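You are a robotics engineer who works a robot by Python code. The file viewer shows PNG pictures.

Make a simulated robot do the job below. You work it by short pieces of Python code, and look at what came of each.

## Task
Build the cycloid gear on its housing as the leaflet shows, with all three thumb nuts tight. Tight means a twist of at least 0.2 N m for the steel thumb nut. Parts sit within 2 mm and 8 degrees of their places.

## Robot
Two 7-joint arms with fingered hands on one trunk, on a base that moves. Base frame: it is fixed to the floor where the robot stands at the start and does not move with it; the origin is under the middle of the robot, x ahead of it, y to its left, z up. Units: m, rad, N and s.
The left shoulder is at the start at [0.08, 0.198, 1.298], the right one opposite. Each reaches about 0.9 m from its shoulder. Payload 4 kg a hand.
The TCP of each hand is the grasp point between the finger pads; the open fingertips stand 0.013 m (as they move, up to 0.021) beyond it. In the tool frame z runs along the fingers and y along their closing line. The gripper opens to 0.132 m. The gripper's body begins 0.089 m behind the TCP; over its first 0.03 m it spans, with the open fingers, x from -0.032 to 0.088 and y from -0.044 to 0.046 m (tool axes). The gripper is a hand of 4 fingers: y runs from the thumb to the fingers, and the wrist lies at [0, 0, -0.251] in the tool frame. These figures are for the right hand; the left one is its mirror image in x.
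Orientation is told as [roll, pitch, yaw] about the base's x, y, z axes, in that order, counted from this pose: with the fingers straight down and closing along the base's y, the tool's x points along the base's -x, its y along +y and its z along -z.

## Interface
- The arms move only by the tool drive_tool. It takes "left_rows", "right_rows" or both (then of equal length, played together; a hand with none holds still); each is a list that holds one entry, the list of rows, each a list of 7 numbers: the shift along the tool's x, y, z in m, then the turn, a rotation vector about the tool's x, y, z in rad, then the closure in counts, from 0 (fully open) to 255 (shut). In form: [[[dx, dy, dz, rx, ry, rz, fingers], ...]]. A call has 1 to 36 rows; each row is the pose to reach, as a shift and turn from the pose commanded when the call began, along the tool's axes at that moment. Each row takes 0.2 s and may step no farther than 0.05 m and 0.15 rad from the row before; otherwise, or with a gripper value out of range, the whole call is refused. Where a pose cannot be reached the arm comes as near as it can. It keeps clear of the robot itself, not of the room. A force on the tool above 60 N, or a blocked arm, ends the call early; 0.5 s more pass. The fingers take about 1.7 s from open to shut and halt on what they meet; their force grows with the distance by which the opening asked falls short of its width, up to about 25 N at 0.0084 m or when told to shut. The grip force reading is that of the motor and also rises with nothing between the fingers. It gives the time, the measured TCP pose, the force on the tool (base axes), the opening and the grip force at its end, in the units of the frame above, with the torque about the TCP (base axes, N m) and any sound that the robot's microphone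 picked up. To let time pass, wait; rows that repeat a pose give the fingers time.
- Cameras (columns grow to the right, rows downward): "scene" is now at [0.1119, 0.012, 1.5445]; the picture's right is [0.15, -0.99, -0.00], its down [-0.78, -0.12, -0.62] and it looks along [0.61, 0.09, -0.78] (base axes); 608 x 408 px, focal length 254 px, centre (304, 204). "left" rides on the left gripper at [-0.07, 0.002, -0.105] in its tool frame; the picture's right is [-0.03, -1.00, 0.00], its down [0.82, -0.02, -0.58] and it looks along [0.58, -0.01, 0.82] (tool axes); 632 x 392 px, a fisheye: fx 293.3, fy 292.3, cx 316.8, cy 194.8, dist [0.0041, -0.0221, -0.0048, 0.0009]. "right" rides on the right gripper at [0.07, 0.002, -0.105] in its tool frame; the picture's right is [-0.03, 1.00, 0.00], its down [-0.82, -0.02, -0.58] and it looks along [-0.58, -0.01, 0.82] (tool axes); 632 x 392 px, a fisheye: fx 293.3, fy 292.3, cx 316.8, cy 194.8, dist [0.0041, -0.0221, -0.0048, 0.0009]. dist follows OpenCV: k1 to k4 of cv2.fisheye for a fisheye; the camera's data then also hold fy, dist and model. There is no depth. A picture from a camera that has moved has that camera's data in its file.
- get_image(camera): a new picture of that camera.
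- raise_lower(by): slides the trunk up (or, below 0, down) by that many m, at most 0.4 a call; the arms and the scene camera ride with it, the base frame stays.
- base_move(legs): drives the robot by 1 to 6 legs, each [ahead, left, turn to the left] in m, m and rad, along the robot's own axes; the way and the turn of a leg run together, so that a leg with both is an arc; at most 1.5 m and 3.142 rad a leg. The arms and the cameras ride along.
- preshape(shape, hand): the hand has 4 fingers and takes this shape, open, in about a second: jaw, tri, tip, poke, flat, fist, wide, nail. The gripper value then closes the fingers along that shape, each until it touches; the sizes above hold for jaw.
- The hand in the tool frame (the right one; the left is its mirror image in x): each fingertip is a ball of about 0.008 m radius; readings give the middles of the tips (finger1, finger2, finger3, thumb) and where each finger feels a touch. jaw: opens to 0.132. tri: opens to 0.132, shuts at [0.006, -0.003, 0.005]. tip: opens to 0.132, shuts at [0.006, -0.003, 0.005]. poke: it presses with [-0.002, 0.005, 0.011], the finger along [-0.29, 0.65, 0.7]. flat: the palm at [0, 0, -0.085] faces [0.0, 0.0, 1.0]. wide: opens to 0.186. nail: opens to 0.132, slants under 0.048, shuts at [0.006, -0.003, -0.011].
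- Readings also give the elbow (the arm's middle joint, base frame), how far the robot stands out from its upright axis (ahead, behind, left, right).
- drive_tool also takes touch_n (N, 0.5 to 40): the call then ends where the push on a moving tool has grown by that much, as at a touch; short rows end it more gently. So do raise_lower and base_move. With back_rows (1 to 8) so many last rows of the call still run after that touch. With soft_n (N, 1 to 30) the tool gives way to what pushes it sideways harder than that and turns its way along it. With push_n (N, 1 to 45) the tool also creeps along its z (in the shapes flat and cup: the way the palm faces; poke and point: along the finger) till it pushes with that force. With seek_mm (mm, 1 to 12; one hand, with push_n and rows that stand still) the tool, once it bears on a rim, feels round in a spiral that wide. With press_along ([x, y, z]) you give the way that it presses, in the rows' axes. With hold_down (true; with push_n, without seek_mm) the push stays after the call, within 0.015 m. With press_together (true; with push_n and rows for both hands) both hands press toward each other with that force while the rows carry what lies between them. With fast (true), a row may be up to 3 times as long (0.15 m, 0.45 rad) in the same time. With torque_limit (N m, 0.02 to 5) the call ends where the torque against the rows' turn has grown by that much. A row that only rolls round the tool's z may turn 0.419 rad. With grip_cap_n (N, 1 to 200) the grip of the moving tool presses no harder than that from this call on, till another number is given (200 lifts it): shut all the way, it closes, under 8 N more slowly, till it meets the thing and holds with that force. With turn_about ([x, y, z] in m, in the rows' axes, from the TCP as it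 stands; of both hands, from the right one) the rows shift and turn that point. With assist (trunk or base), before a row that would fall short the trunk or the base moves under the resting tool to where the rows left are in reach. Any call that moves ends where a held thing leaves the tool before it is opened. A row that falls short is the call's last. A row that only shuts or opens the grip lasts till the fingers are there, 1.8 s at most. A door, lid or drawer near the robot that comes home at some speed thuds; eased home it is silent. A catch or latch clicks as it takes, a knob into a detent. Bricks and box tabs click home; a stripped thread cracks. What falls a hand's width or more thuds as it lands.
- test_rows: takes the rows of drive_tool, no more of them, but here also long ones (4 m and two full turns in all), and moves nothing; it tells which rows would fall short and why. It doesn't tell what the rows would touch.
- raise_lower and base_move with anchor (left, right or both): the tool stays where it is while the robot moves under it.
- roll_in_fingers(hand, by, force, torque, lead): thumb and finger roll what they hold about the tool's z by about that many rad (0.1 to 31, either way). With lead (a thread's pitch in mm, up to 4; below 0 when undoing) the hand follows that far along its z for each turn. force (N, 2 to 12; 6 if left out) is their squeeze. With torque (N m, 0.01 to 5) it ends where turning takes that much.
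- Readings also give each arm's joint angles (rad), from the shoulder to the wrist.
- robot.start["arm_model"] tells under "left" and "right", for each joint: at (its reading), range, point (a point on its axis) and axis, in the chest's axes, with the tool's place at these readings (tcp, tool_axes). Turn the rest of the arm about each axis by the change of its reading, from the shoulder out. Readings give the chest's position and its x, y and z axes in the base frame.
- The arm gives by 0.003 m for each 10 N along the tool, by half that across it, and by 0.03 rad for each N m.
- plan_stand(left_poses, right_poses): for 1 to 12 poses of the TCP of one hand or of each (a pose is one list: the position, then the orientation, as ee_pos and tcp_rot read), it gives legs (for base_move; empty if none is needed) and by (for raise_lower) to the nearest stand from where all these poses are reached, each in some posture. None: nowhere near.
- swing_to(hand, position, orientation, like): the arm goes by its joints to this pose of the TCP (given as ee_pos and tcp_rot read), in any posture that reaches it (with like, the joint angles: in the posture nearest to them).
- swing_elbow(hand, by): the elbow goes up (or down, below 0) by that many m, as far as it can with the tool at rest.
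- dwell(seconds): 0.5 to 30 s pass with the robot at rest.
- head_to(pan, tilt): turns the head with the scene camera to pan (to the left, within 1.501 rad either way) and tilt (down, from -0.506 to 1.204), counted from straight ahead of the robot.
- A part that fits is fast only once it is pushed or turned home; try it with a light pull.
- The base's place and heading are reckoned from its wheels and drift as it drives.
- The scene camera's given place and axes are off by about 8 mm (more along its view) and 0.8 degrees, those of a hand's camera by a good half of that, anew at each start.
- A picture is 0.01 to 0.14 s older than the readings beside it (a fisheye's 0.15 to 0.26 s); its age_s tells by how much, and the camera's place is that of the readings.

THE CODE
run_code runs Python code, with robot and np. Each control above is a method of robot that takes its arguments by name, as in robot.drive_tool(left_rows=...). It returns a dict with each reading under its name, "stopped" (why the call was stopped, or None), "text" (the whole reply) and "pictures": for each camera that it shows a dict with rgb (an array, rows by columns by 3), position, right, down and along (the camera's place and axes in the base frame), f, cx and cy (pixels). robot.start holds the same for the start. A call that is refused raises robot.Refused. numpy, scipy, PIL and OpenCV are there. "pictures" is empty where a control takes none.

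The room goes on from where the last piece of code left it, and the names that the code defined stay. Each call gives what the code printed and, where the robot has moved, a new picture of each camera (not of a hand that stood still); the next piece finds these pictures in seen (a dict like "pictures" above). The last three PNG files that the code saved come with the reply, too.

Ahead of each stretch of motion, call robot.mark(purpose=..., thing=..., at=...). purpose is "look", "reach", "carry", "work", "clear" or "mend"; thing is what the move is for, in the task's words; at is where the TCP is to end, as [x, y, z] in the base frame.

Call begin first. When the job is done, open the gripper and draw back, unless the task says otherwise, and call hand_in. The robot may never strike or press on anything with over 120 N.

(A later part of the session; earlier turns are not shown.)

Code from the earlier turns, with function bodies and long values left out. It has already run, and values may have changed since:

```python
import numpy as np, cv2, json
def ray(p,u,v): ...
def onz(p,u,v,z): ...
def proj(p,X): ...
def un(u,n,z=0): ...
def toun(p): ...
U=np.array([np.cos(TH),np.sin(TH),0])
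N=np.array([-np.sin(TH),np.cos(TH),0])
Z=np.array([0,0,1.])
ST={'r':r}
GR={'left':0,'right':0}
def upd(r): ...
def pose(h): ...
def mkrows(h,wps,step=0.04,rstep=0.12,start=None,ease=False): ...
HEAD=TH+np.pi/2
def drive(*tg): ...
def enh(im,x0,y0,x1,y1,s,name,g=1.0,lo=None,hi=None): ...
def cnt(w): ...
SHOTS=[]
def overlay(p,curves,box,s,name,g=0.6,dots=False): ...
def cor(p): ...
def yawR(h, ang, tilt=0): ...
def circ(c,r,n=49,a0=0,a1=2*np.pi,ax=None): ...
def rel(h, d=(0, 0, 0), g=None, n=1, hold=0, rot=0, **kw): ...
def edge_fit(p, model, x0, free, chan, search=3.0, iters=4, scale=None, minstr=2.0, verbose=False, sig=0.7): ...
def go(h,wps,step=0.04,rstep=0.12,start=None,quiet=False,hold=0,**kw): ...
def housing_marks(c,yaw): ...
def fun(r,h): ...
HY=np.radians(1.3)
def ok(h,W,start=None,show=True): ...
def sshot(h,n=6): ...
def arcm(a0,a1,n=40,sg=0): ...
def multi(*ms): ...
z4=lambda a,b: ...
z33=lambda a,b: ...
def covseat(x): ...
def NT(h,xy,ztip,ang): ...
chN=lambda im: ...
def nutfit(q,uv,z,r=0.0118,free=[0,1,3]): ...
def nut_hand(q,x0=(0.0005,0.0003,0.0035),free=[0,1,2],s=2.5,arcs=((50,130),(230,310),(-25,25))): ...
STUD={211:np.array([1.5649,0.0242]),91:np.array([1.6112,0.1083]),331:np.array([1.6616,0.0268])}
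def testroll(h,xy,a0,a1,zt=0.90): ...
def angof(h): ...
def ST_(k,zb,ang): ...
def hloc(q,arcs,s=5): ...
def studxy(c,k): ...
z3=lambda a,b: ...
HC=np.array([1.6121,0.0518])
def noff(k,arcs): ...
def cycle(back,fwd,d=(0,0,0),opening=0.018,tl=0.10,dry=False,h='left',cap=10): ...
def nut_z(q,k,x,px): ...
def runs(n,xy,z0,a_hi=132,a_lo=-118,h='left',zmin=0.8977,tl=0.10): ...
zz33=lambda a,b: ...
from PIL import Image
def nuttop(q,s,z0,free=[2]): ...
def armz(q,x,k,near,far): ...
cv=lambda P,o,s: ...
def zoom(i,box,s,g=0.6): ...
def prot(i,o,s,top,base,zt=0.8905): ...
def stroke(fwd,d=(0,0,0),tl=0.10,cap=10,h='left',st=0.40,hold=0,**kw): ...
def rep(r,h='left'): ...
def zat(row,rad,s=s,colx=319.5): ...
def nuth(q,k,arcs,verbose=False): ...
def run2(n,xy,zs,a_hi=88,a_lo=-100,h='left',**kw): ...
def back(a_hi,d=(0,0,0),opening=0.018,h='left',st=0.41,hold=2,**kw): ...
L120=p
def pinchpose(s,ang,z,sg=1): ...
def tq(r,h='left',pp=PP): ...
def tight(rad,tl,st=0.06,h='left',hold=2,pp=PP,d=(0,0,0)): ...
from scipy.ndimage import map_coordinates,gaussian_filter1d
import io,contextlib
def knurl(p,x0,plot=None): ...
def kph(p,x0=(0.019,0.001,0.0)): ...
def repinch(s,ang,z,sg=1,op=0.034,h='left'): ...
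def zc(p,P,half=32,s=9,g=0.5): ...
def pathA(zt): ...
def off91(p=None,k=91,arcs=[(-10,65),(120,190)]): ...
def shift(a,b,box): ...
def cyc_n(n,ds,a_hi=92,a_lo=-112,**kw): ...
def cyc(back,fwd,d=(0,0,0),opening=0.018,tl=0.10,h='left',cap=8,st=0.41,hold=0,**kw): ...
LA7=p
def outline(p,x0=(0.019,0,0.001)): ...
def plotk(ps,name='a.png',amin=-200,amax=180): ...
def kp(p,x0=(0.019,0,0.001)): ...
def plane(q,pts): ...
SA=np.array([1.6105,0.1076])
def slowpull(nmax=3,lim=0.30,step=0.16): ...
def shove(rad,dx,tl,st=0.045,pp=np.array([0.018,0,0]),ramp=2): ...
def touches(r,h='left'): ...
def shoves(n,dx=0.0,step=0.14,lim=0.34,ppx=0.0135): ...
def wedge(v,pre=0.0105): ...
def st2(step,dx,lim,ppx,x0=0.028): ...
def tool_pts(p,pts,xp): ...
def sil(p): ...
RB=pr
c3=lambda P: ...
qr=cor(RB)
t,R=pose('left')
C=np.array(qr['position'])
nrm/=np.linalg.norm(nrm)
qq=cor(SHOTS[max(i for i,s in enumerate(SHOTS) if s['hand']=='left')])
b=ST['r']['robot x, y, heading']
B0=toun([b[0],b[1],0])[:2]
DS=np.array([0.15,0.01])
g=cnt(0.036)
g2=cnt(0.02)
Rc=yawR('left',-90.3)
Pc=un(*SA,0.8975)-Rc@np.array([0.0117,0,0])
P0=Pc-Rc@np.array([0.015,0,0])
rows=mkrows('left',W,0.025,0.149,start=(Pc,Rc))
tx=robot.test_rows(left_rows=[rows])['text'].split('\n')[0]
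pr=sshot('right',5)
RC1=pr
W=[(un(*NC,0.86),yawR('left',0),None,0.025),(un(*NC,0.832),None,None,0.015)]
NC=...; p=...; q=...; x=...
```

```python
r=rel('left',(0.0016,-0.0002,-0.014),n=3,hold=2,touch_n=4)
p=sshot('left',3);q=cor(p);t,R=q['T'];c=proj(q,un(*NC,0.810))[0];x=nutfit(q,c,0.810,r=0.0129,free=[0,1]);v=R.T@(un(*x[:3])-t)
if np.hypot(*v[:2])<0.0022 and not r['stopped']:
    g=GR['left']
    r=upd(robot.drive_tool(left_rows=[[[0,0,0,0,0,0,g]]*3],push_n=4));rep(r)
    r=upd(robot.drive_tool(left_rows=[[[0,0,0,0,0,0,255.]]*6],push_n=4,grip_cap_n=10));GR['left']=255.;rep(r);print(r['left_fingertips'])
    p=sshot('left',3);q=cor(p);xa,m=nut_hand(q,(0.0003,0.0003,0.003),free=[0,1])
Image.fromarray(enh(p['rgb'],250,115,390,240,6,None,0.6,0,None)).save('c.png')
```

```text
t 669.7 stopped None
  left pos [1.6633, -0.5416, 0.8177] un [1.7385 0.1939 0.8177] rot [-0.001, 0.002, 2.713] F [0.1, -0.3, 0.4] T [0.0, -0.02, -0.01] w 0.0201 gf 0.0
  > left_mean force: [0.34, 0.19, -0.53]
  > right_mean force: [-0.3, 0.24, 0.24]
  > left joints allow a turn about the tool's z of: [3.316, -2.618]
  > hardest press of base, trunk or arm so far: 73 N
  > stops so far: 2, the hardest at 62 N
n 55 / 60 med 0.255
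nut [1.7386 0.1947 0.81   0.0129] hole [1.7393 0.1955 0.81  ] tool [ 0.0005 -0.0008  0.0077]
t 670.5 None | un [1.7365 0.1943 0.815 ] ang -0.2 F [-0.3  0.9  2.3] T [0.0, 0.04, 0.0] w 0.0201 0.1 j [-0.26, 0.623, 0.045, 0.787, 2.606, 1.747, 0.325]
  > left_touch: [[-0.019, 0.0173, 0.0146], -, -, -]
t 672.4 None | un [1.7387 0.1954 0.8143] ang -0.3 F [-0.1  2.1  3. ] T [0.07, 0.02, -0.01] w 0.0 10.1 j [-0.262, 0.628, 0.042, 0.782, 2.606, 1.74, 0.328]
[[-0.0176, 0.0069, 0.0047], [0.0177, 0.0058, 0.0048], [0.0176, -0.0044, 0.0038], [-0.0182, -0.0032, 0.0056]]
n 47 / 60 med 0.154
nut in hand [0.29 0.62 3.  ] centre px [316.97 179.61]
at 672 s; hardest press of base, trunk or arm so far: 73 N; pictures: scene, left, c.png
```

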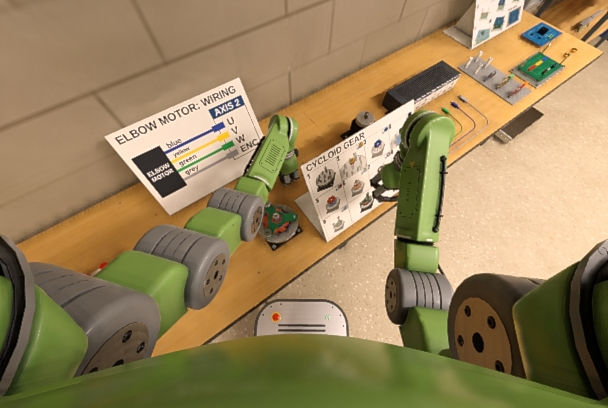

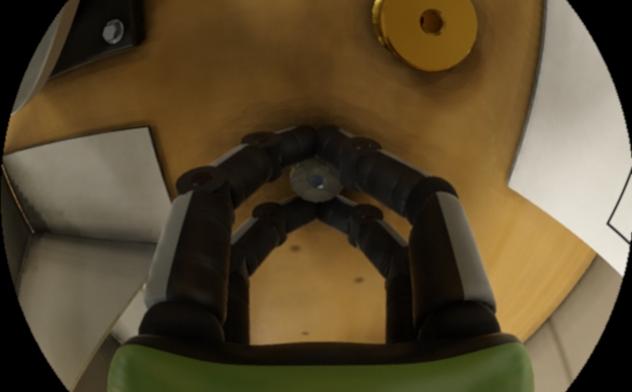

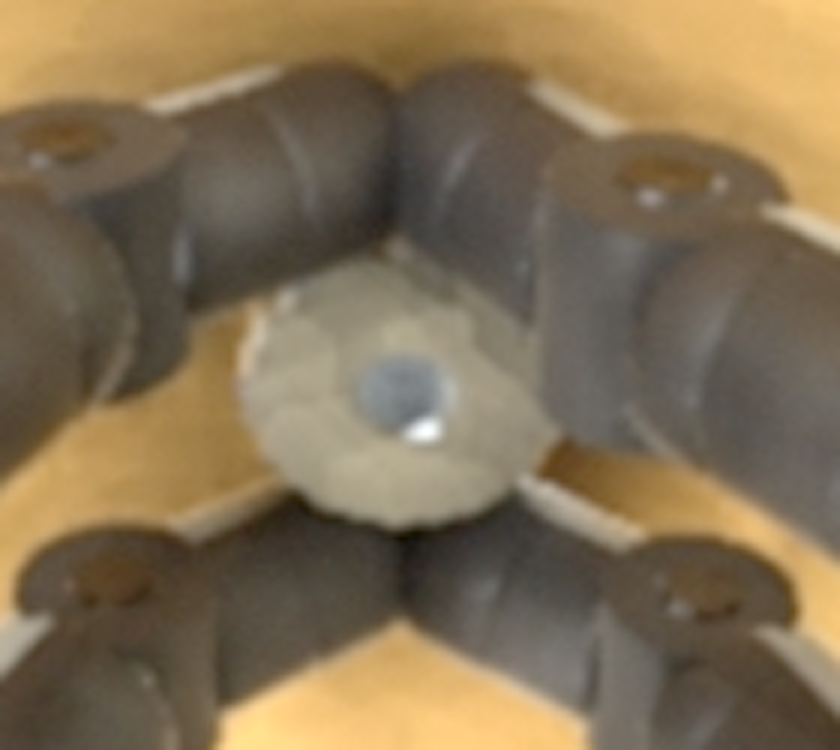

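```python
STUD[331]=np.array([1.6615,0.0252])
robot.mark(purpose='carry',thing='third thumb nut',at=[float(a) for a in ST_(331,0.891,90)[0]])
P=toun(pose('left')[0])
W=[(un(P[0],P[1],0.838),yawR('left',0),None,0.008),(un(1.725,0.192,0.875),yawR('left',0),None,0.025),(un(1.675,0.175,0.915),yawR('left',12),None),(un(1.640,0.125,0.932),yawR('left',38),None),(un(1.636,0.06,0.932),yawR('left',68),None),(un(1.646,0.026,0.918),yawR('left',90),None,0.02)]
if ok('left',W):
    r=go('left',W,step=0.035,rstep=0.14,hold=2,quiet=True);rep(r);print(r['chest position'])
    p=sshot('left',4);q=cor(p);LC2=p
    overlay(q,[proj(q,c) for c in housing_marks(HC,HY)],(0,0,632,392),2,'a.png',dots=True)
```

```text
19 every row is in reach
t 677.1 None | un [1.6478 0.0259 0.9159] ang 90.3 F [-0.3 -0.5 -0.6] T [0.01, -0.01, 0.01] w 0.0 9.5 j [-0.457, -0.101, 0.4, 1.7, 2.028, 2.662, 1.525]
[1.1871, -0.8961, 1.3912]
at 677 s; hardest press of base, trunk or arm so far: 73 N; pictures: scene, left, a.png
```

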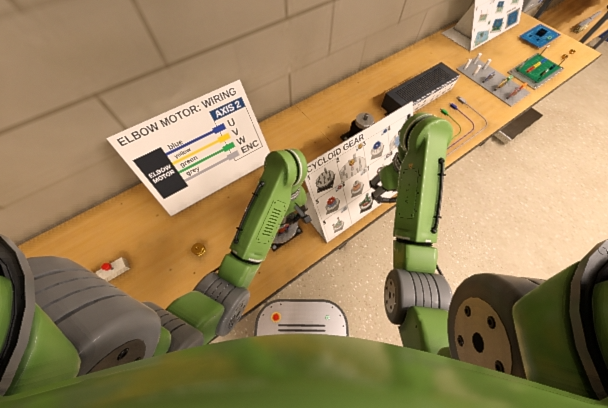

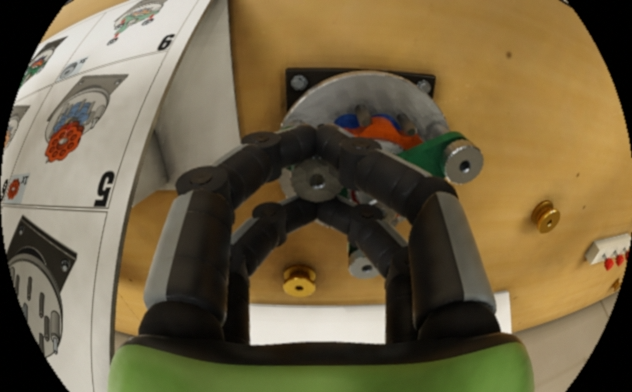

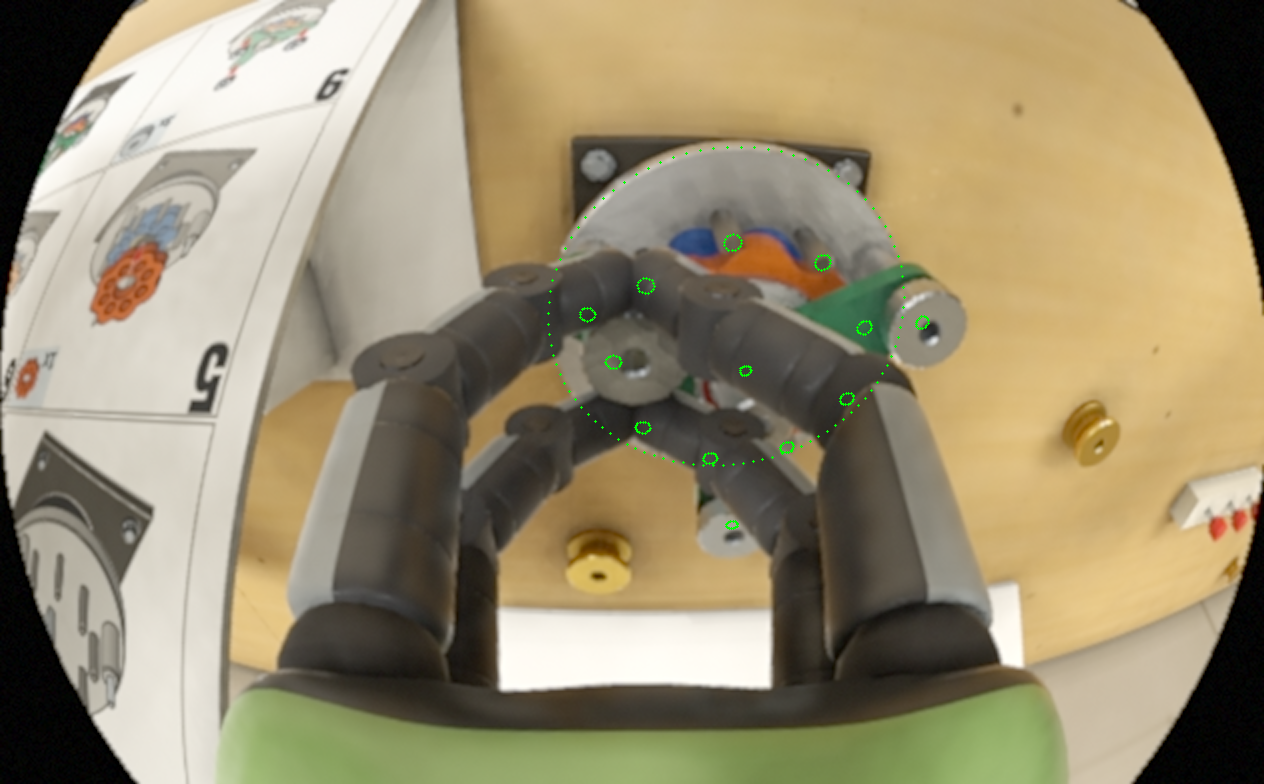

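```python
def off331(p=None):
    p=p or sshot('left',3);q=cor(p);t,R=q['T']
    with contextlib.redirect_stdout(io.StringIO()):
        x=hloc(q,[(205,325)])
        xb,E=edge_fit(q,multi(arcm(0,200,40)),[*studxy(x,211),0.8960,0.0129],[0,1],lambda im:im.mean(2)+chN(im),search=4,scale=[1e-3]*4)
        xa,m=nut_hand(q,(0.0003,0.0003,0.003),free=[0,1])
    X=toun(t+R@(xa+[0,0,0.0103]));o=X[:2]-studxy(x,331)
    print('plate',x[:2],'nutB-studB mm',((xb[:2]-studxy(x,211))*1000).round(1),'nut px',proj(q,t+R@xa)[0].round(1),'nut bottom',X,'stud',studxy(x,331),'off mm',(o*1000).round(1));return p,o,x
p,o,x=off331(LC2);q=cor(LC2)
im=LC2['rgb'].mean(2)
# right edge of the white face (front corner) and of the grey rim
for row in (20,60,100,140,180,220,260,300,330):
    seg=im[row,100:230];d=np.diff(gaussian_filter1d(seg,0.7));k=np.argmin(d);col=100+k+0.5
    o_,d_=ray(q,col,row);o_=toun(o_);d_=toun(d_)
    dn=x[1]-0.0518;lam=((-0.0798+dn+0.552*(o_[2]-0.8))-o_[1])/(d_[1]-0.552*d_[2]);P=o_+lam*d_
    print(row,col,P.round(4),'from stud',round(np.hypot(*(P[:2]-studxy(x,331))),4))
Image.fromarray(enh(LC2['rgb'],90,0,250,360,3,None,0.8,0,None)).save('a.png')
```

```text
plate [1.6126 0.0517] nutB-studB mm [-0.2  1.4] nut px [317.5 179.4] nut bottom [1.648  0.0251 0.9023] stud [1.6618 0.0248] off mm [-13.7   0.3]
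20 198.5 [ 1.719  -0.0488  0.8564] from stud 0.0932
60 177.5 [ 1.7181 -0.0297  0.891 ] from stud 0.0784
100 105.5 [ 1.7527 -0.0186  0.911 ] from stud 0.1008
140 145.5 [ 1.7165 -0.0058  0.9343] from stud 0.0627
180 108.5 [1.7286 0.0029 0.95  ] from stud 0.0704
220 123.5 [1.7155 0.0104 0.9636] from stud 0.0556
260 115.5 [1.7154 0.0174 0.9762] from stud 0.0541
300 111.5 [1.7146 0.0239 0.9881] from stud 0.0529
330 109.5 [1.7144 0.0288 0.997 ] from stud 0.0528
at 677 s; hardest press of base, trunk or arm so far: 73 N; pictures: a.png
```

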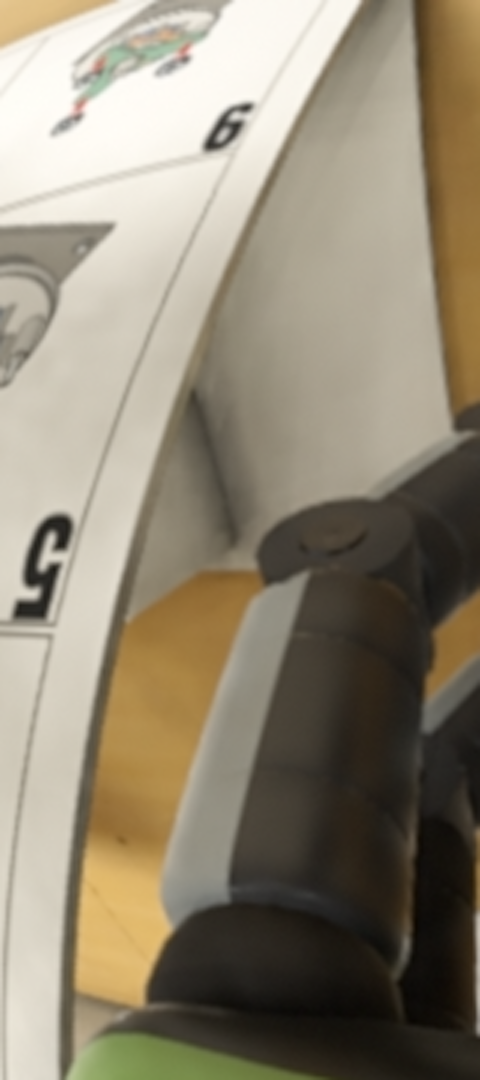

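```python
r=rel('left',(0.0132,-0.0003,-0.0055),n=3,hold=2,touch_n=2.5);print(r['left_joint angles'])
p,o,x=off331()
```

```text
t 678.3 stopped None
  left pos [1.522, -0.6623, 0.9112] un [1.6597 0.0256 0.9112] rot [-0.002, -0.004, -1.991] F [-0.6, -0.5, -0.6] T [0.02, 0.0, -0.04] w 0.0 gf 9.9
  > left_mean force: [0.16, -0.14, -0.81]
  > right_mean force: [-0.42, -0.17, 0.19]
  > left joints allow a turn about the tool's z of: [4.887, -1.396]
  > hardest press of base, trunk or arm so far: 73 N
  > stops so far: 2, the hardest at 62 N
[-0.475, -0.052, 0.358, 1.674, 2.065, 2.618, 1.58]
plate [1.6119 0.052 ] nutB-studB mm [-0.2  0.6] nut px [316.3 179.4] nut bottom [1.6609 0.0259 0.897 ] stud [1.661  0.0252] off mm [-0.1  0.7]
at 678 s; hardest press of base, trunk or arm so far: 73 N; pictures: scene, left
```

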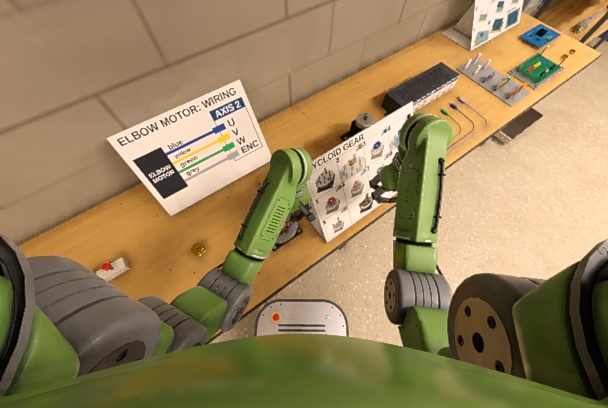

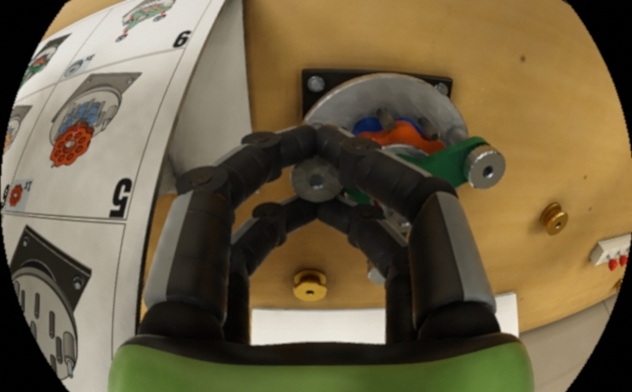

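```python
r=rel('left',(-0.0001,-0.0004,-0.0038),n=2,hold=2,touch_n=2)
p,o,x=off331()
```

```text
t 679.3 stopped None
  left pos [1.5226, -0.6623, 0.9077] un [1.6602 0.0258 0.9077] rot [0.0, -0.004, -1.991] F [1.1, -0.1, -0.7] T [-0.01, 0.0, -0.02] w 0.0 gf 9.8
  > left_mean force: [0.06, -0.07, -0.49]
  > right_mean force: [0.18, -0.09, -0.11]
  > left joints allow a turn about the tool's z of: [4.887, -1.396]
  > hardest press of base, trunk or arm so far: 73 N
  > stops so far: 2, the hardest at 62 N
plate [1.6122 0.0514] nutB-studB mm [-0.1  0.6] nut px [316.1 179.4] nut bottom [1.6618 0.0252 0.8945] stud [1.6613 0.0245] off mm [0.5 0.7]
at 679 s; hardest press of base, trunk or arm so far: 73 N; pictures: scene, left
```

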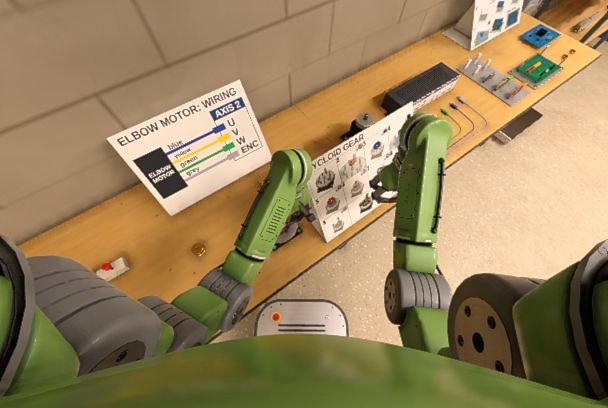

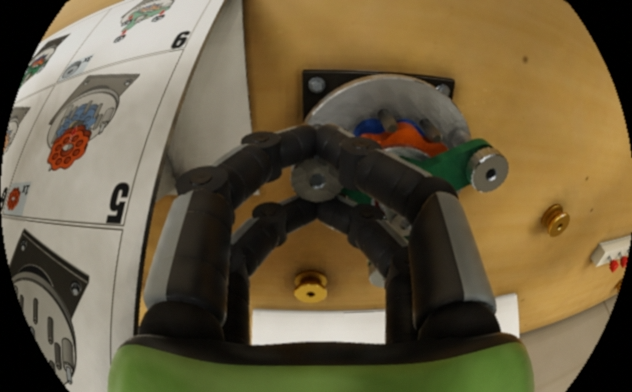

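```python
t,R=pose('left');rows=[[float(a) for a in R.T@un(-0.0006,-0.0004,-dz)]+[0,0,0,255.] for dz in (0.001,0.0025,0.004,0.0055,0.0055,0.0055)]
r=upd(robot.drive_tool(left_rows=[rows],touch_n=2));rep(r);fun(r,'left')
p,o,x=off331();Image.fromarray(enh(p['rgb'],250,115,390,240,6,None,0.6,0,None)).save('c.png')
```

```text
t 680.6 stopped in row 4 (left hand): the force on the tool changed by as much as was asked; the commanded pose now lies on the row's line, as far along as the tool got | un [1.6598 0.024  0.9052] ang 90.3 F [ 0.4 -0.1 -0.1] T [-0.01, 0.05, 0.01] w 0.0 7.5 j [-0.475, -0.045, 0.33, 1.679, 2.1, 2.576, 1.614]
F un [ 0.3558 -0.0582 -0.1   ] T un [-0.0298  0.0414  0.01  ]
plate [1.612 0.051] nutB-studB mm [-0.5  1.1] nut px [314.6 179.2] nut bottom [1.6616 0.0242 0.8909] stud [1.6612 0.0241] off mm [0.5 0.1]
at 681 s; hardest press of base, trunk or arm so far: 73 N; pictures: scene, left, c.png
```

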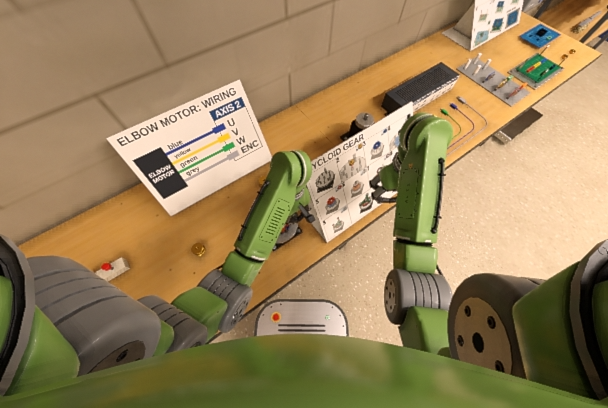

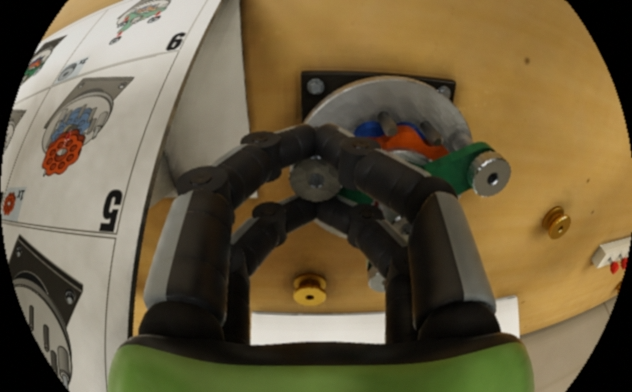

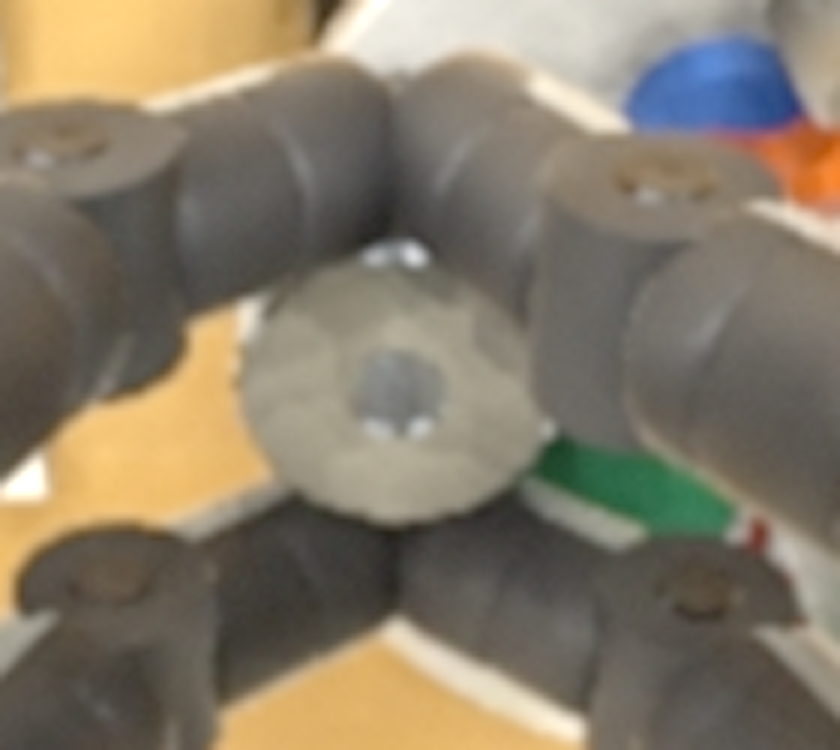

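```python
r=upd(robot.drive_tool(left_rows=[[[0,0,0,0,0,0,255.]]*4],push_n=2,grip_cap_n=10));rep(r);fun(r,'left');print(r['left_fingertips'])
p,o,x=off331();Image.fromarray(enh(p['rgb'],250,115,390,240,6,None,0.6,0,None)).save('c.png')
```

```text
t 681.8 None | un [1.6602 0.0264 0.9039] ang 90.3 F [1.4 0.4 1.8] T [0.02, 0.0, -0.02] w 0.0 10.0 j [-0.475, -0.045, 0.326, 1.681, 2.105, 2.571, 1.618]
F un [1.4274 1.8883 0.82  ] T un [ 0.0182  0.0083 -0.02  ]
[[-0.0176, 0.0069, 0.0047], [0.0177, 0.0058, 0.0048], [0.0176, -0.0044, 0.0038], [-0.0182, -0.0032, 0.0056]]
plate [1.6123 0.0524] nutB-studB mm [-0.1  0.8] nut px [316.1 180.3] nut bottom [1.6608 0.0262 0.8895] stud [1.6614 0.0256] off mm [-0.6  0.6]
at 682 s; hardest press of base, trunk or arm so far: 73 N; pictures: scene, c.png
```

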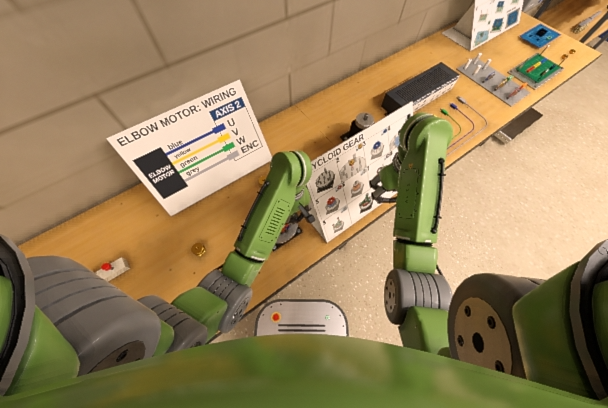

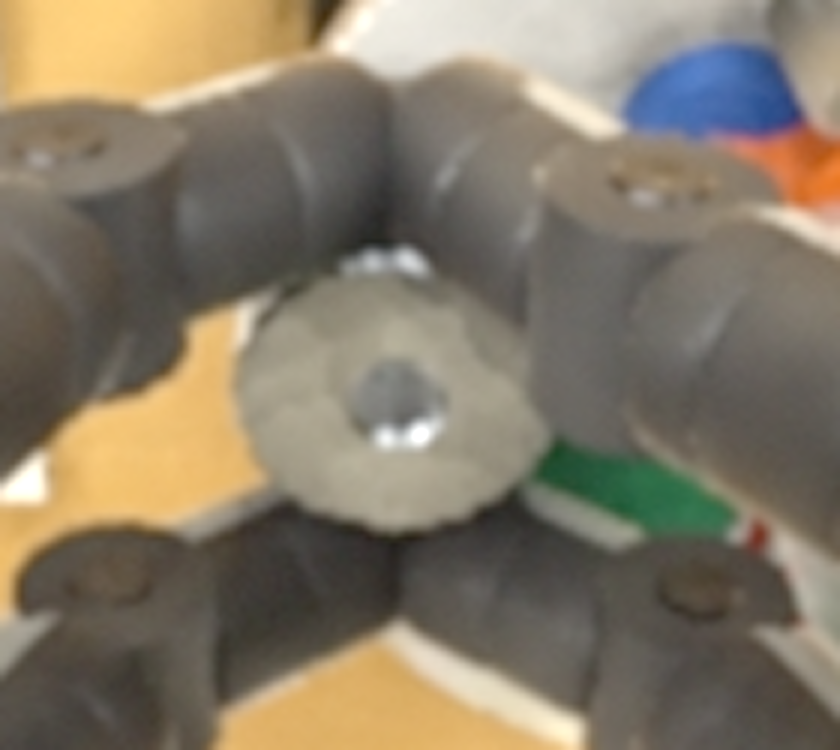

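```python
robot.mark(purpose='work',thing='third thumb nut (start it and run it down)',at=[float(a) for a in un(1.661,0.0256,0.901)])
fwd=np.radians(198);nf=12;v=[float(a) for a in pose('left')[1].T@un(0.0002,0.0003,0)]
rows=[v+[0,0,float(fwd*i/nf),255.] for i in range(1,nf+1)];rows+=[rows[-1]]
r=upd(robot.drive_tool(left_rows=[rows],torque_limit=0.15,grip_cap_n=10,push_n=2.5,turn_about=[0.0002,0.0009,0.0]));rep(r);print(r['left_fingertips'])
p=sshot('left',3);q=cor(p);LC3=p;xa,m=nut_hand(q,(0.0003,0.0003,0.002),free=[0,1])
Image.fromarray(enh(p['rgb'],130,40,500,330,3,None,0.6,0,None)).save('c.png')
```

```text
t 684.6 None | un [1.6616 0.0255 0.9021] ang -107.8 F [-0.7  0.9  1.6] T [0.01, 0.0, 0.04] w 0.0 10.0 j [-0.48, -0.288, 0.826, 1.309, 2.265, 2.349, -1.67]
[[-0.0176, 0.0069, 0.0047], [0.018, 0.0052, 0.0046], [0.0183, -0.0054, 0.0052], [-0.0182, -0.0032, 0.0056]]
n 41 / 60 med 0.139
nut in hand [1.16 0.36 2.  ] centre px [317.47 182.33]
at 685 s; hardest press of base, trunk or arm so far: 73 N; pictures: scene, left, c.png
```

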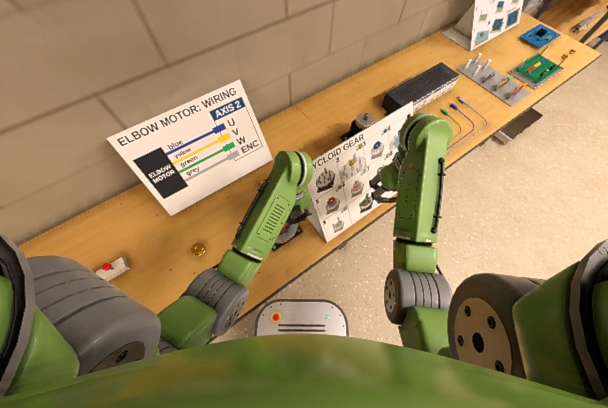

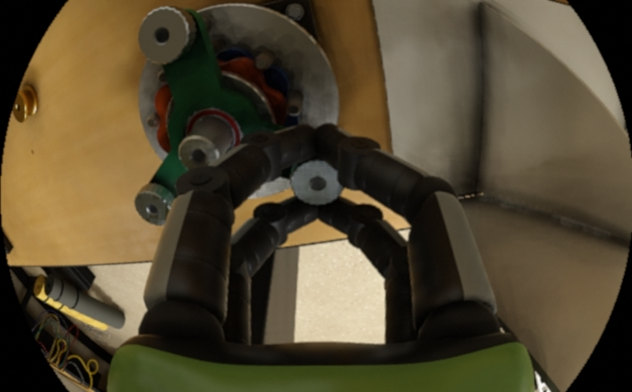

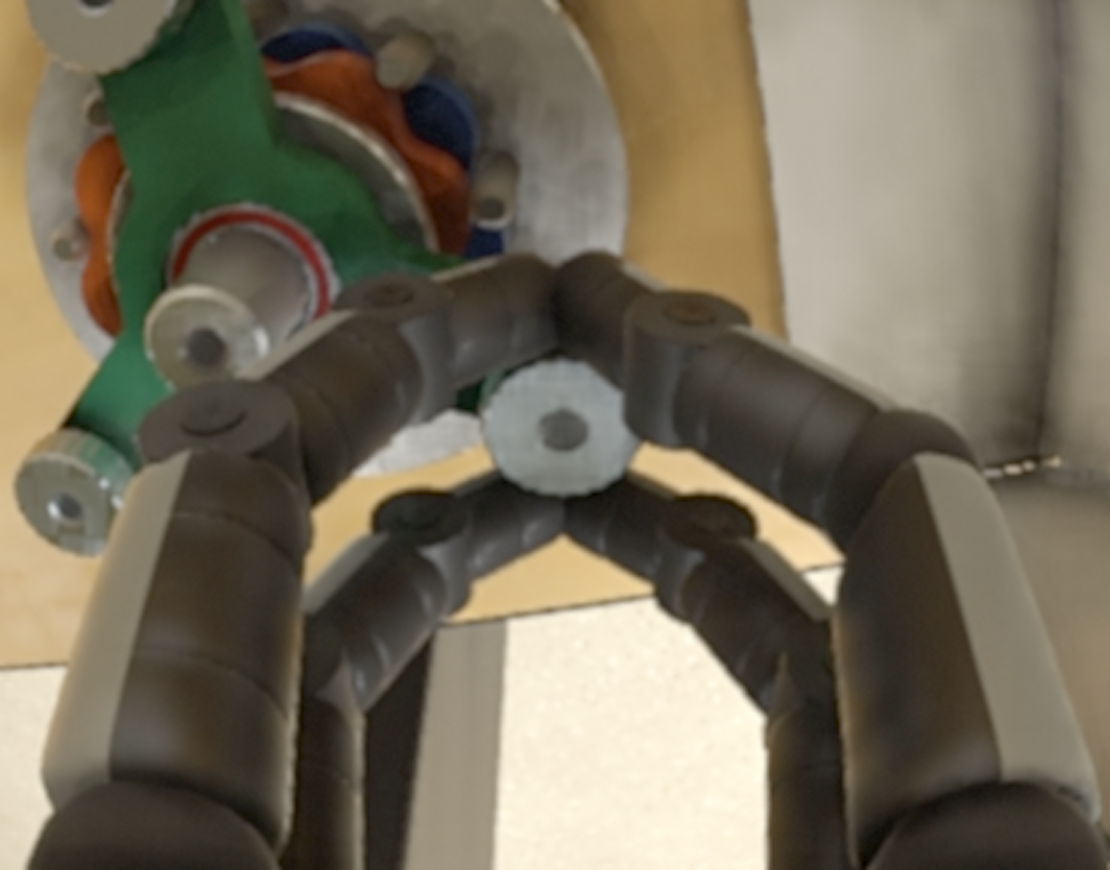

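```python
r=rel('left',(-0.0004,0,0.0026),n=2,hold=2,touch_n=4)
p=sshot('left',3);q=cor(p);LC4=p;xa,m=nut_hand(q,(0.0003,0.0003,0.002),free=[0,1])
for nm,box in (('nut C',(298,165,336,204)),('nut B',(134,188,168,226)),('nut A',(140,10,194,62)),('shaft',(178,134,220,165)),('finger',(240,128,280,150))): print(nm,shift(LC3,LC4,box))
nuth(q,331,[(-5,75),(130,180)]);nuth(cor(LC3),331,[(-5,75),(130,180)])
```

```text
t 685.9 stopped None
  left pos [1.5226, -0.6639, 0.9018] un [1.6609 0.0244 0.9018] rot [0.004, 0.004, 0.84] F [-0.1, 0.9, -2.9] T [0.01, -0.02, -0.01] w 0.0 gf 10.4
  > left_mean force: [0.08, 0.27, -2.29]
  > right_mean force: [-0.1, 0.31, -0.25]
  > left joints allow a turn about the tool's z of: [1.396, -4.887]
  > hardest press of base, trunk or arm so far: 73 N
  > stops so far: 2, the hardest at 62 N
n 38 / 60 med 0.145
nut in hand [0.28 0.55 2.  ] centre px [317.12 180.74]
nut C (array([-0.54, -0.71]), 0.707)
nut B (array([ 9.1 , 11.08]), 0.87)
nut A (array([-2.24,  2.46]), 0.404)
shaft (array([ 0.13, 10.04]), 0.682)
finger (array([-2.58,  1.11]), 0.759)
housing [1.6119 0.0515] px [317.1 181.1] nut top 0.9002 miss mm 0.9 tcp [1.6609 0.0249 0.9018] stud [1.6611 0.0246]
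housing [1.6146 0.0565] px [326.9 168.2] nut top 0.8975 miss mm 2.5 tcp [1.6609 0.0247 0.901 ] stud [1.6637 0.0296]
at 686 s; hardest press of base, trunk or arm so far: 73 N; pictures: scene
```

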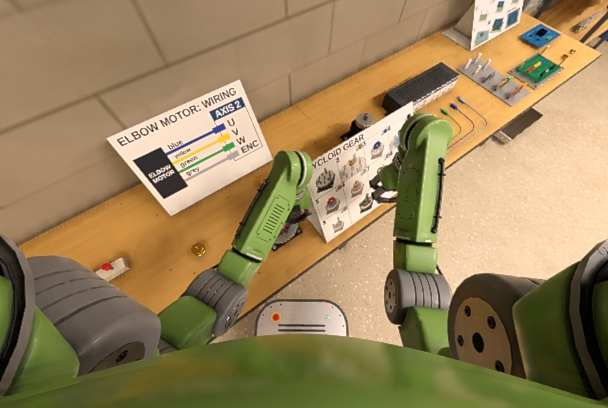

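```python
KW=dict(a_hi=88,a_lo=-108,opening=0.012,tl=0.12,cap=8,touch_n=8)
r=cyc_n(2,[(-0.0002,0.0003,0.0)],**KW);print(r['left_fingertips'])
r=upd(r);p=sshot('left',3);q=cor(p);LC5=p
if angof('left')<-90: nuth(q,331,[(-5,75),(130,180)])
print(shift(RC1,sshot('right',3),(410,40,560,200)))
```

```text
t 691.5 None | un [1.6603 0.0256 0.903 ] ang -108.6 F [-0.4  0.9  0.3] T [-0.02, 0.04, 0.05] w 0.0 5.4 j [-0.478, -0.295, 0.838, 1.307, 2.26, 2.356, -1.689]
   chest z 1.3912
t 697.9 None | un [1.6591 0.0252 0.9035] ang -107.8 F [0.5 1.9 0.3] T [0.01, -0.01, 0.02] w 0.0 5.5 j [-0.475, -0.297, 0.834, 1.312, 2.264, 2.36, -1.679]
   chest z 1.3912
[[-0.018, 0.0038, 0.0052], [0.018, 0.0052, 0.0046], [0.0175, -0.0053, 0.005], [-0.019, -0.0029, 0.0054]]
housing [1.6108 0.0514] px [319.5 178.7] nut top 0.8997 miss mm 0.7 tcp [1.6589 0.0253 0.9037] stud [1.6599 0.0245]
(array([-0.92,  0.39]), 0.997)
at 698 s; hardest press of base, trunk or arm so far: 73 N; pictures: scene
```

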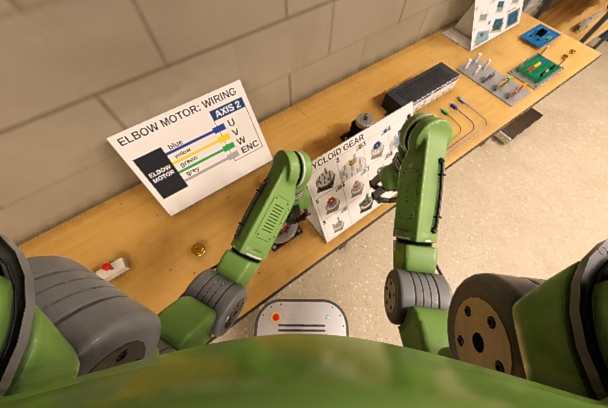

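```python
r=cyc_n(4,[(0.0003,0,-0.001),(0,0,0),(0,0,-0.0004),(0,0,0)],**KW);print(r['left_fingertips'])
p=sshot('left',3);q=cor(p);LC6=p
if angof('left')<-90: nuth(q,331,[(-5,75),(130,180)])
```

```text
t 704.0 None | un [1.6602 0.0255 0.9018] ang -108.0 F [ 0.1 -2.6  0.2] T [-0.01, 0.01, 0.01] w 0.0 8.1 j [-0.475, -0.293, 0.827, 1.312, 2.269, 2.349, -1.679]
   chest z 1.3913
t 709.6 None | un [1.6602 0.0254 0.9021] ang -108.0 F [-0.3  0.5 -0.4] T [-0.04, 0.0, 0.06] w 0.0 4.9 j [-0.478, -0.293, 0.833, 1.309, 2.264, 2.353, -1.676]
   chest z 1.3913
t 715.5 None | un [1.6605 0.0252 0.9016] ang -108.2 F [ 0.7  0.7 -0.6] T [0.0, 0.02, 0.06] w 0.0 6.9 j [-0.478, -0.295, 0.827, 1.316, 2.269, 2.346, -1.676]
   chest z 1.3913
t 721.6 None | un [1.6612 0.0246 0.9021] ang -107.8 F [-0.4 -0.6  1.5] T [0.01, -0.01, 0.04] w 0.0 5.7 j [-0.478, -0.291, 0.827, 1.311, 2.267, 2.349, -1.669]
   chest z 1.3913
[[-0.0176, 0.0069, 0.0055], [0.0179, 0.0045, 0.0045], [0.018, -0.0059, 0.0063], [-0.0181, -0.0059, 0.0057]]
housing [1.611  0.0507] px [316.6 178.4] nut top 0.8969 miss mm 0.7 tcp [1.6604 0.0244 0.9014] stud [1.6602 0.0238]
at 722 s; hardest press of base, trunk or arm so far: 73 N; pictures: scene
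```

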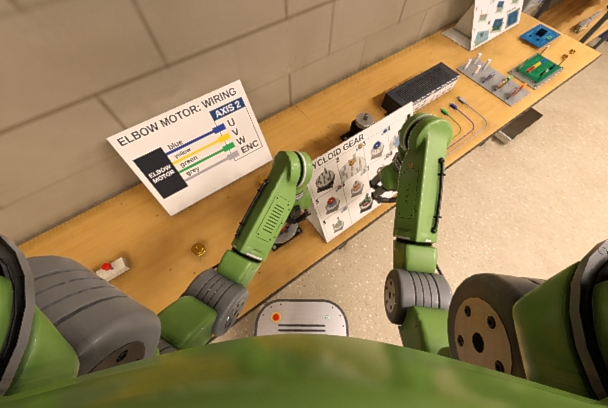

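```python
KW['cap']=10
for i,d in enumerate([(-0.0002,0,-0.0005),(0,0,-0.0003),(0,0,0)]):
    r=cyc_n(1,[d],**KW);tp=np.array(r['left_fingertips']);print('   pair shifts mm',((tp[0,1]+tp[3,1])*500).round(1),((tp[1,1]+tp[2,1])*500).round(1))
    if r['stopped']: break
p=sshot('left',3);q=cor(p);LC7=p
if angof('left')<-90: nuth(q,331,[(-5,75),(130,180)])
Image.fromarray(enh(p['rgb'],130,40,500,330,3,None,0.6,0,None)).save('c.png')
```

```text
t 727.8 None | un [1.6608 0.0245 0.9017] ang -108.0 F [ 1.3 -0.9 -0.2] T [0.03, -0.02, 0.0] w 0.0 7.0 j [-0.476, -0.295, 0.826, 1.316, 2.271, 2.346, -1.674]
   chest z 1.3912
   pair shifts mm 1.5 -0.4
t 733.9 None | un [1.6609 0.0247 0.902 ] ang -107.8 F [-0.8 -2.2  0.5] T [0.0, 0.0, 0.08] w 0.0 9.9 j [-0.478, -0.291, 0.819, 1.321, 2.269, 2.344, -1.667]
  > left_touch: [-, [0.012, 0.0028, 0.004], [0.0125, -0.0029, 0.005], -]
   chest z 1.3913
   pair shifts mm 0.9 -1.1
t 740.0 None | un [1.6604 0.0249 0.9015] ang -108.3 F [-1.4 -0.1  0.7] T [-0.02, 0.0, 0.02] w 0.0 7.4 j [-0.476, -0.291, 0.824, 1.316, 2.267, 2.349, -1.681]
   chest z 1.3911
   pair shifts mm 1.1 -2.8
housing [1.6129 0.0508] px [322.1 176.3] nut top 0.895 miss mm 0.1 tcp [1.6603 0.0249 0.9011] stud [1.662 0.024]
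at 740 s; hardest press of base, trunk or arm so far: 73 N; pictures: scene, c.png
```

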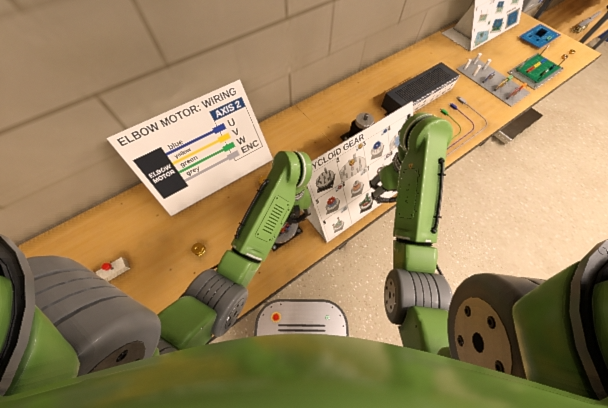

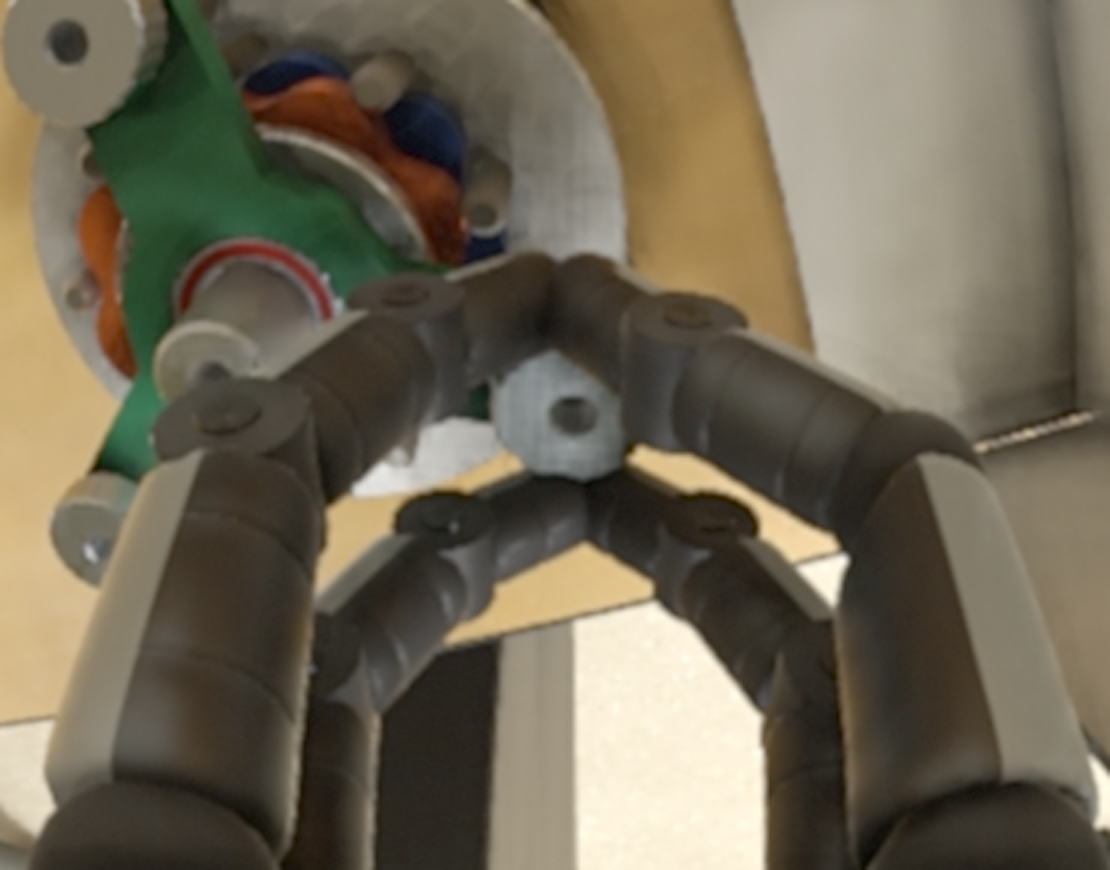

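```python
TP=np.array([0.018,0,0.0045]);TAU=8
def wpose(s,gam,dl,zt=0.8932,tau=TAU):
    R=yawR('left',gam,tau)
    if R[2,0]>0: R=yawR('left',gam,-tau)
    e=np.array([np.cos(np.radians(gam)),np.sin(np.radians(gam))])
    return un(*(s+dl*e),zt)-R@TP,R
SC_=np.array([1.6604,0.0250])
P,R=wpose(SC_,12,0.008);print(toun(P),toun(R[:,0]),toun(R[:,2]),'free pair',toun(P+R@np.array([-0.018,0,0.0045])))
def wlook(p,s0,zt=0.8965):
    q=cor(p);t,R=q['T'];a0=np.degrees(np.arctan2(*toun(R[:,0])[1::-1]));ch=lambda im:im.mean(2)+chN(im)
    m=multi(arcm(a0-35,a0+35,20),arcm(a0+85,a0+125,12),arcm(a0-125,a0-85,12))
    with contextlib.redirect_stdout(io.StringIO()):
        x,E=edge_fit(q,m,[s0[0],s0[1],zt,0.0129],[0,1],ch,search=5,scale=[1e-3]*4);x,E=edge_fit(q,m,x,[0,1],ch,search=2,scale=[1e-3]*4)
    c=x[:3].copy();tip=toun(t+R@TP);e=np.array([np.cos(np.radians(a0)),np.sin(np.radians(a0))]);dv=tip[:2]-c[:2]
    im=p['rgb'].astype(float);g=im[...,0]+im[...,2]*0.5;F=0;ph=[]
    for ar,dz in ((np.arange(-45,46,1.),-0.0005),(np.arange(120,241,1.),-0.0075)):
        A=np.radians(ar+a0);rs=np.arange(0.0108,0.0152,0.00005)
        Pp=(c[None,None,:]+np.stack([rs[:,None]*np.cos(A),rs[:,None]*np.sin(A),np.full((len(rs),len(A)),dz)],-1)).reshape(-1,3)@np.array([U,N,Z])
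        uv=proj(q,Pp);S=map_coordinates(g,[uv[:,1],uv[:,0]],order=3).reshape(len(rs),len(A))
        D=np.clip(-np.gradient(gaussian_filter1d(S,3,axis=0),axis=0),0,None)**3;ee=(D*rs[:,None]).sum(0)/(D.sum(0)+1e-9);ee=(ee-gaussian_filter1d(ee,8))*1000
        w=np.hanning(len(ee))**0.5;f=(w*np.clip(ee,-.25,.25)*np.exp(-1j*24*A)).sum()/w.sum();F=F+f/abs(f);ph.append((float(round(-np.degrees(np.angle(f))/24%15,1)),float(round(abs(f)*2,2))))
    dl=dv@e+0.0015;side=dv@np.array([e[1],-e[0]])
    print('gam',round(a0,1),'nut',c[:2],'delta mm',round(dl*1000,1),'pair is off toward +y by',round(side*1000,1),'tip z',round(tip[2],4),'phase',round(-np.degrees(np.angle(F))/24%15,1),ph)
    return c,dl,side
robot.mark(purpose='work',thing='third thumb nut (tighten)',at=[float(a) for a in wpose(SC_,-33,0.008)[0]])
r=back(0,opening=0.012,hold=0);a=angof('left')
g=cnt(0.023)
W=[(un(*(SC_-0.003*np.array([1,0.1])),0.9018),wpose(SC_,6,0.008,tau=4)[1],g,0.006),wpose(SC_,12,0.0085)+(g,0.004)]
GR['left']=g
if not r['stopped'] and ok('left',W):
    r=go('left',W,hold=2,touch_n=4,quiet=True);rep(r);print(r['left_fingertips'])
    p=sshot('left',4);LC8=p;c,dl,side=wlook(p,SC_);q=cor(p);t,R=q['T']
    overlay(q,[proj(q,circ(un(*c),0.0129))]+[proj(q,t+R@np.array(a)) for a in r['left_fingertips']],(170,40,470,290),4,'a.png',dots=True)
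```

```text
[1.6514 0.0231 0.9002] [ 0.9686  0.2059 -0.1392] [-0.1361 -0.0289 -0.9903] free pair [1.6334 0.0193 0.8982]
t 742.2 None | un [1.6625 0.0263 0.901 ] ang 0.1 F [-0.1 -0.4 -0.2] T [0.0, 0.03, 0.01] w 0.0128 0.0 j [-0.476, -0.155, 0.541, 1.531, 2.187, 2.466, 0.126]
3 every row is in reach
t 744.3 None | un [1.6493 0.0223 0.9006] ang 11.5 F [-0.3  0.4  1.6] T [0.03, 0.0, -0.02] w 0.0224 0.0 j [-0.494, -0.12, 0.618, 1.372, 1.974, 2.679, 0.159]
  > left_touch: [-, -, [0.0151, -0.0126, 0.0062], -]
[[-0.0181, 0.0183, 0.0057], [0.0175, 0.0187, 0.0047], [0.018, -0.0204, 0.0056], [-0.0174, -0.0183, 0.0055]]
gam 11.6 nut [1.6596 0.026 ] delta mm 7.9 pair is off toward +y by 1.5 tip z 0.8929 phase 7.6 [(4.7, 0.07), (10.5, 0.11)]
at 744 s; hardest press of base, trunk or arm so far: 73 N; pictures: scene, left, a.png
```

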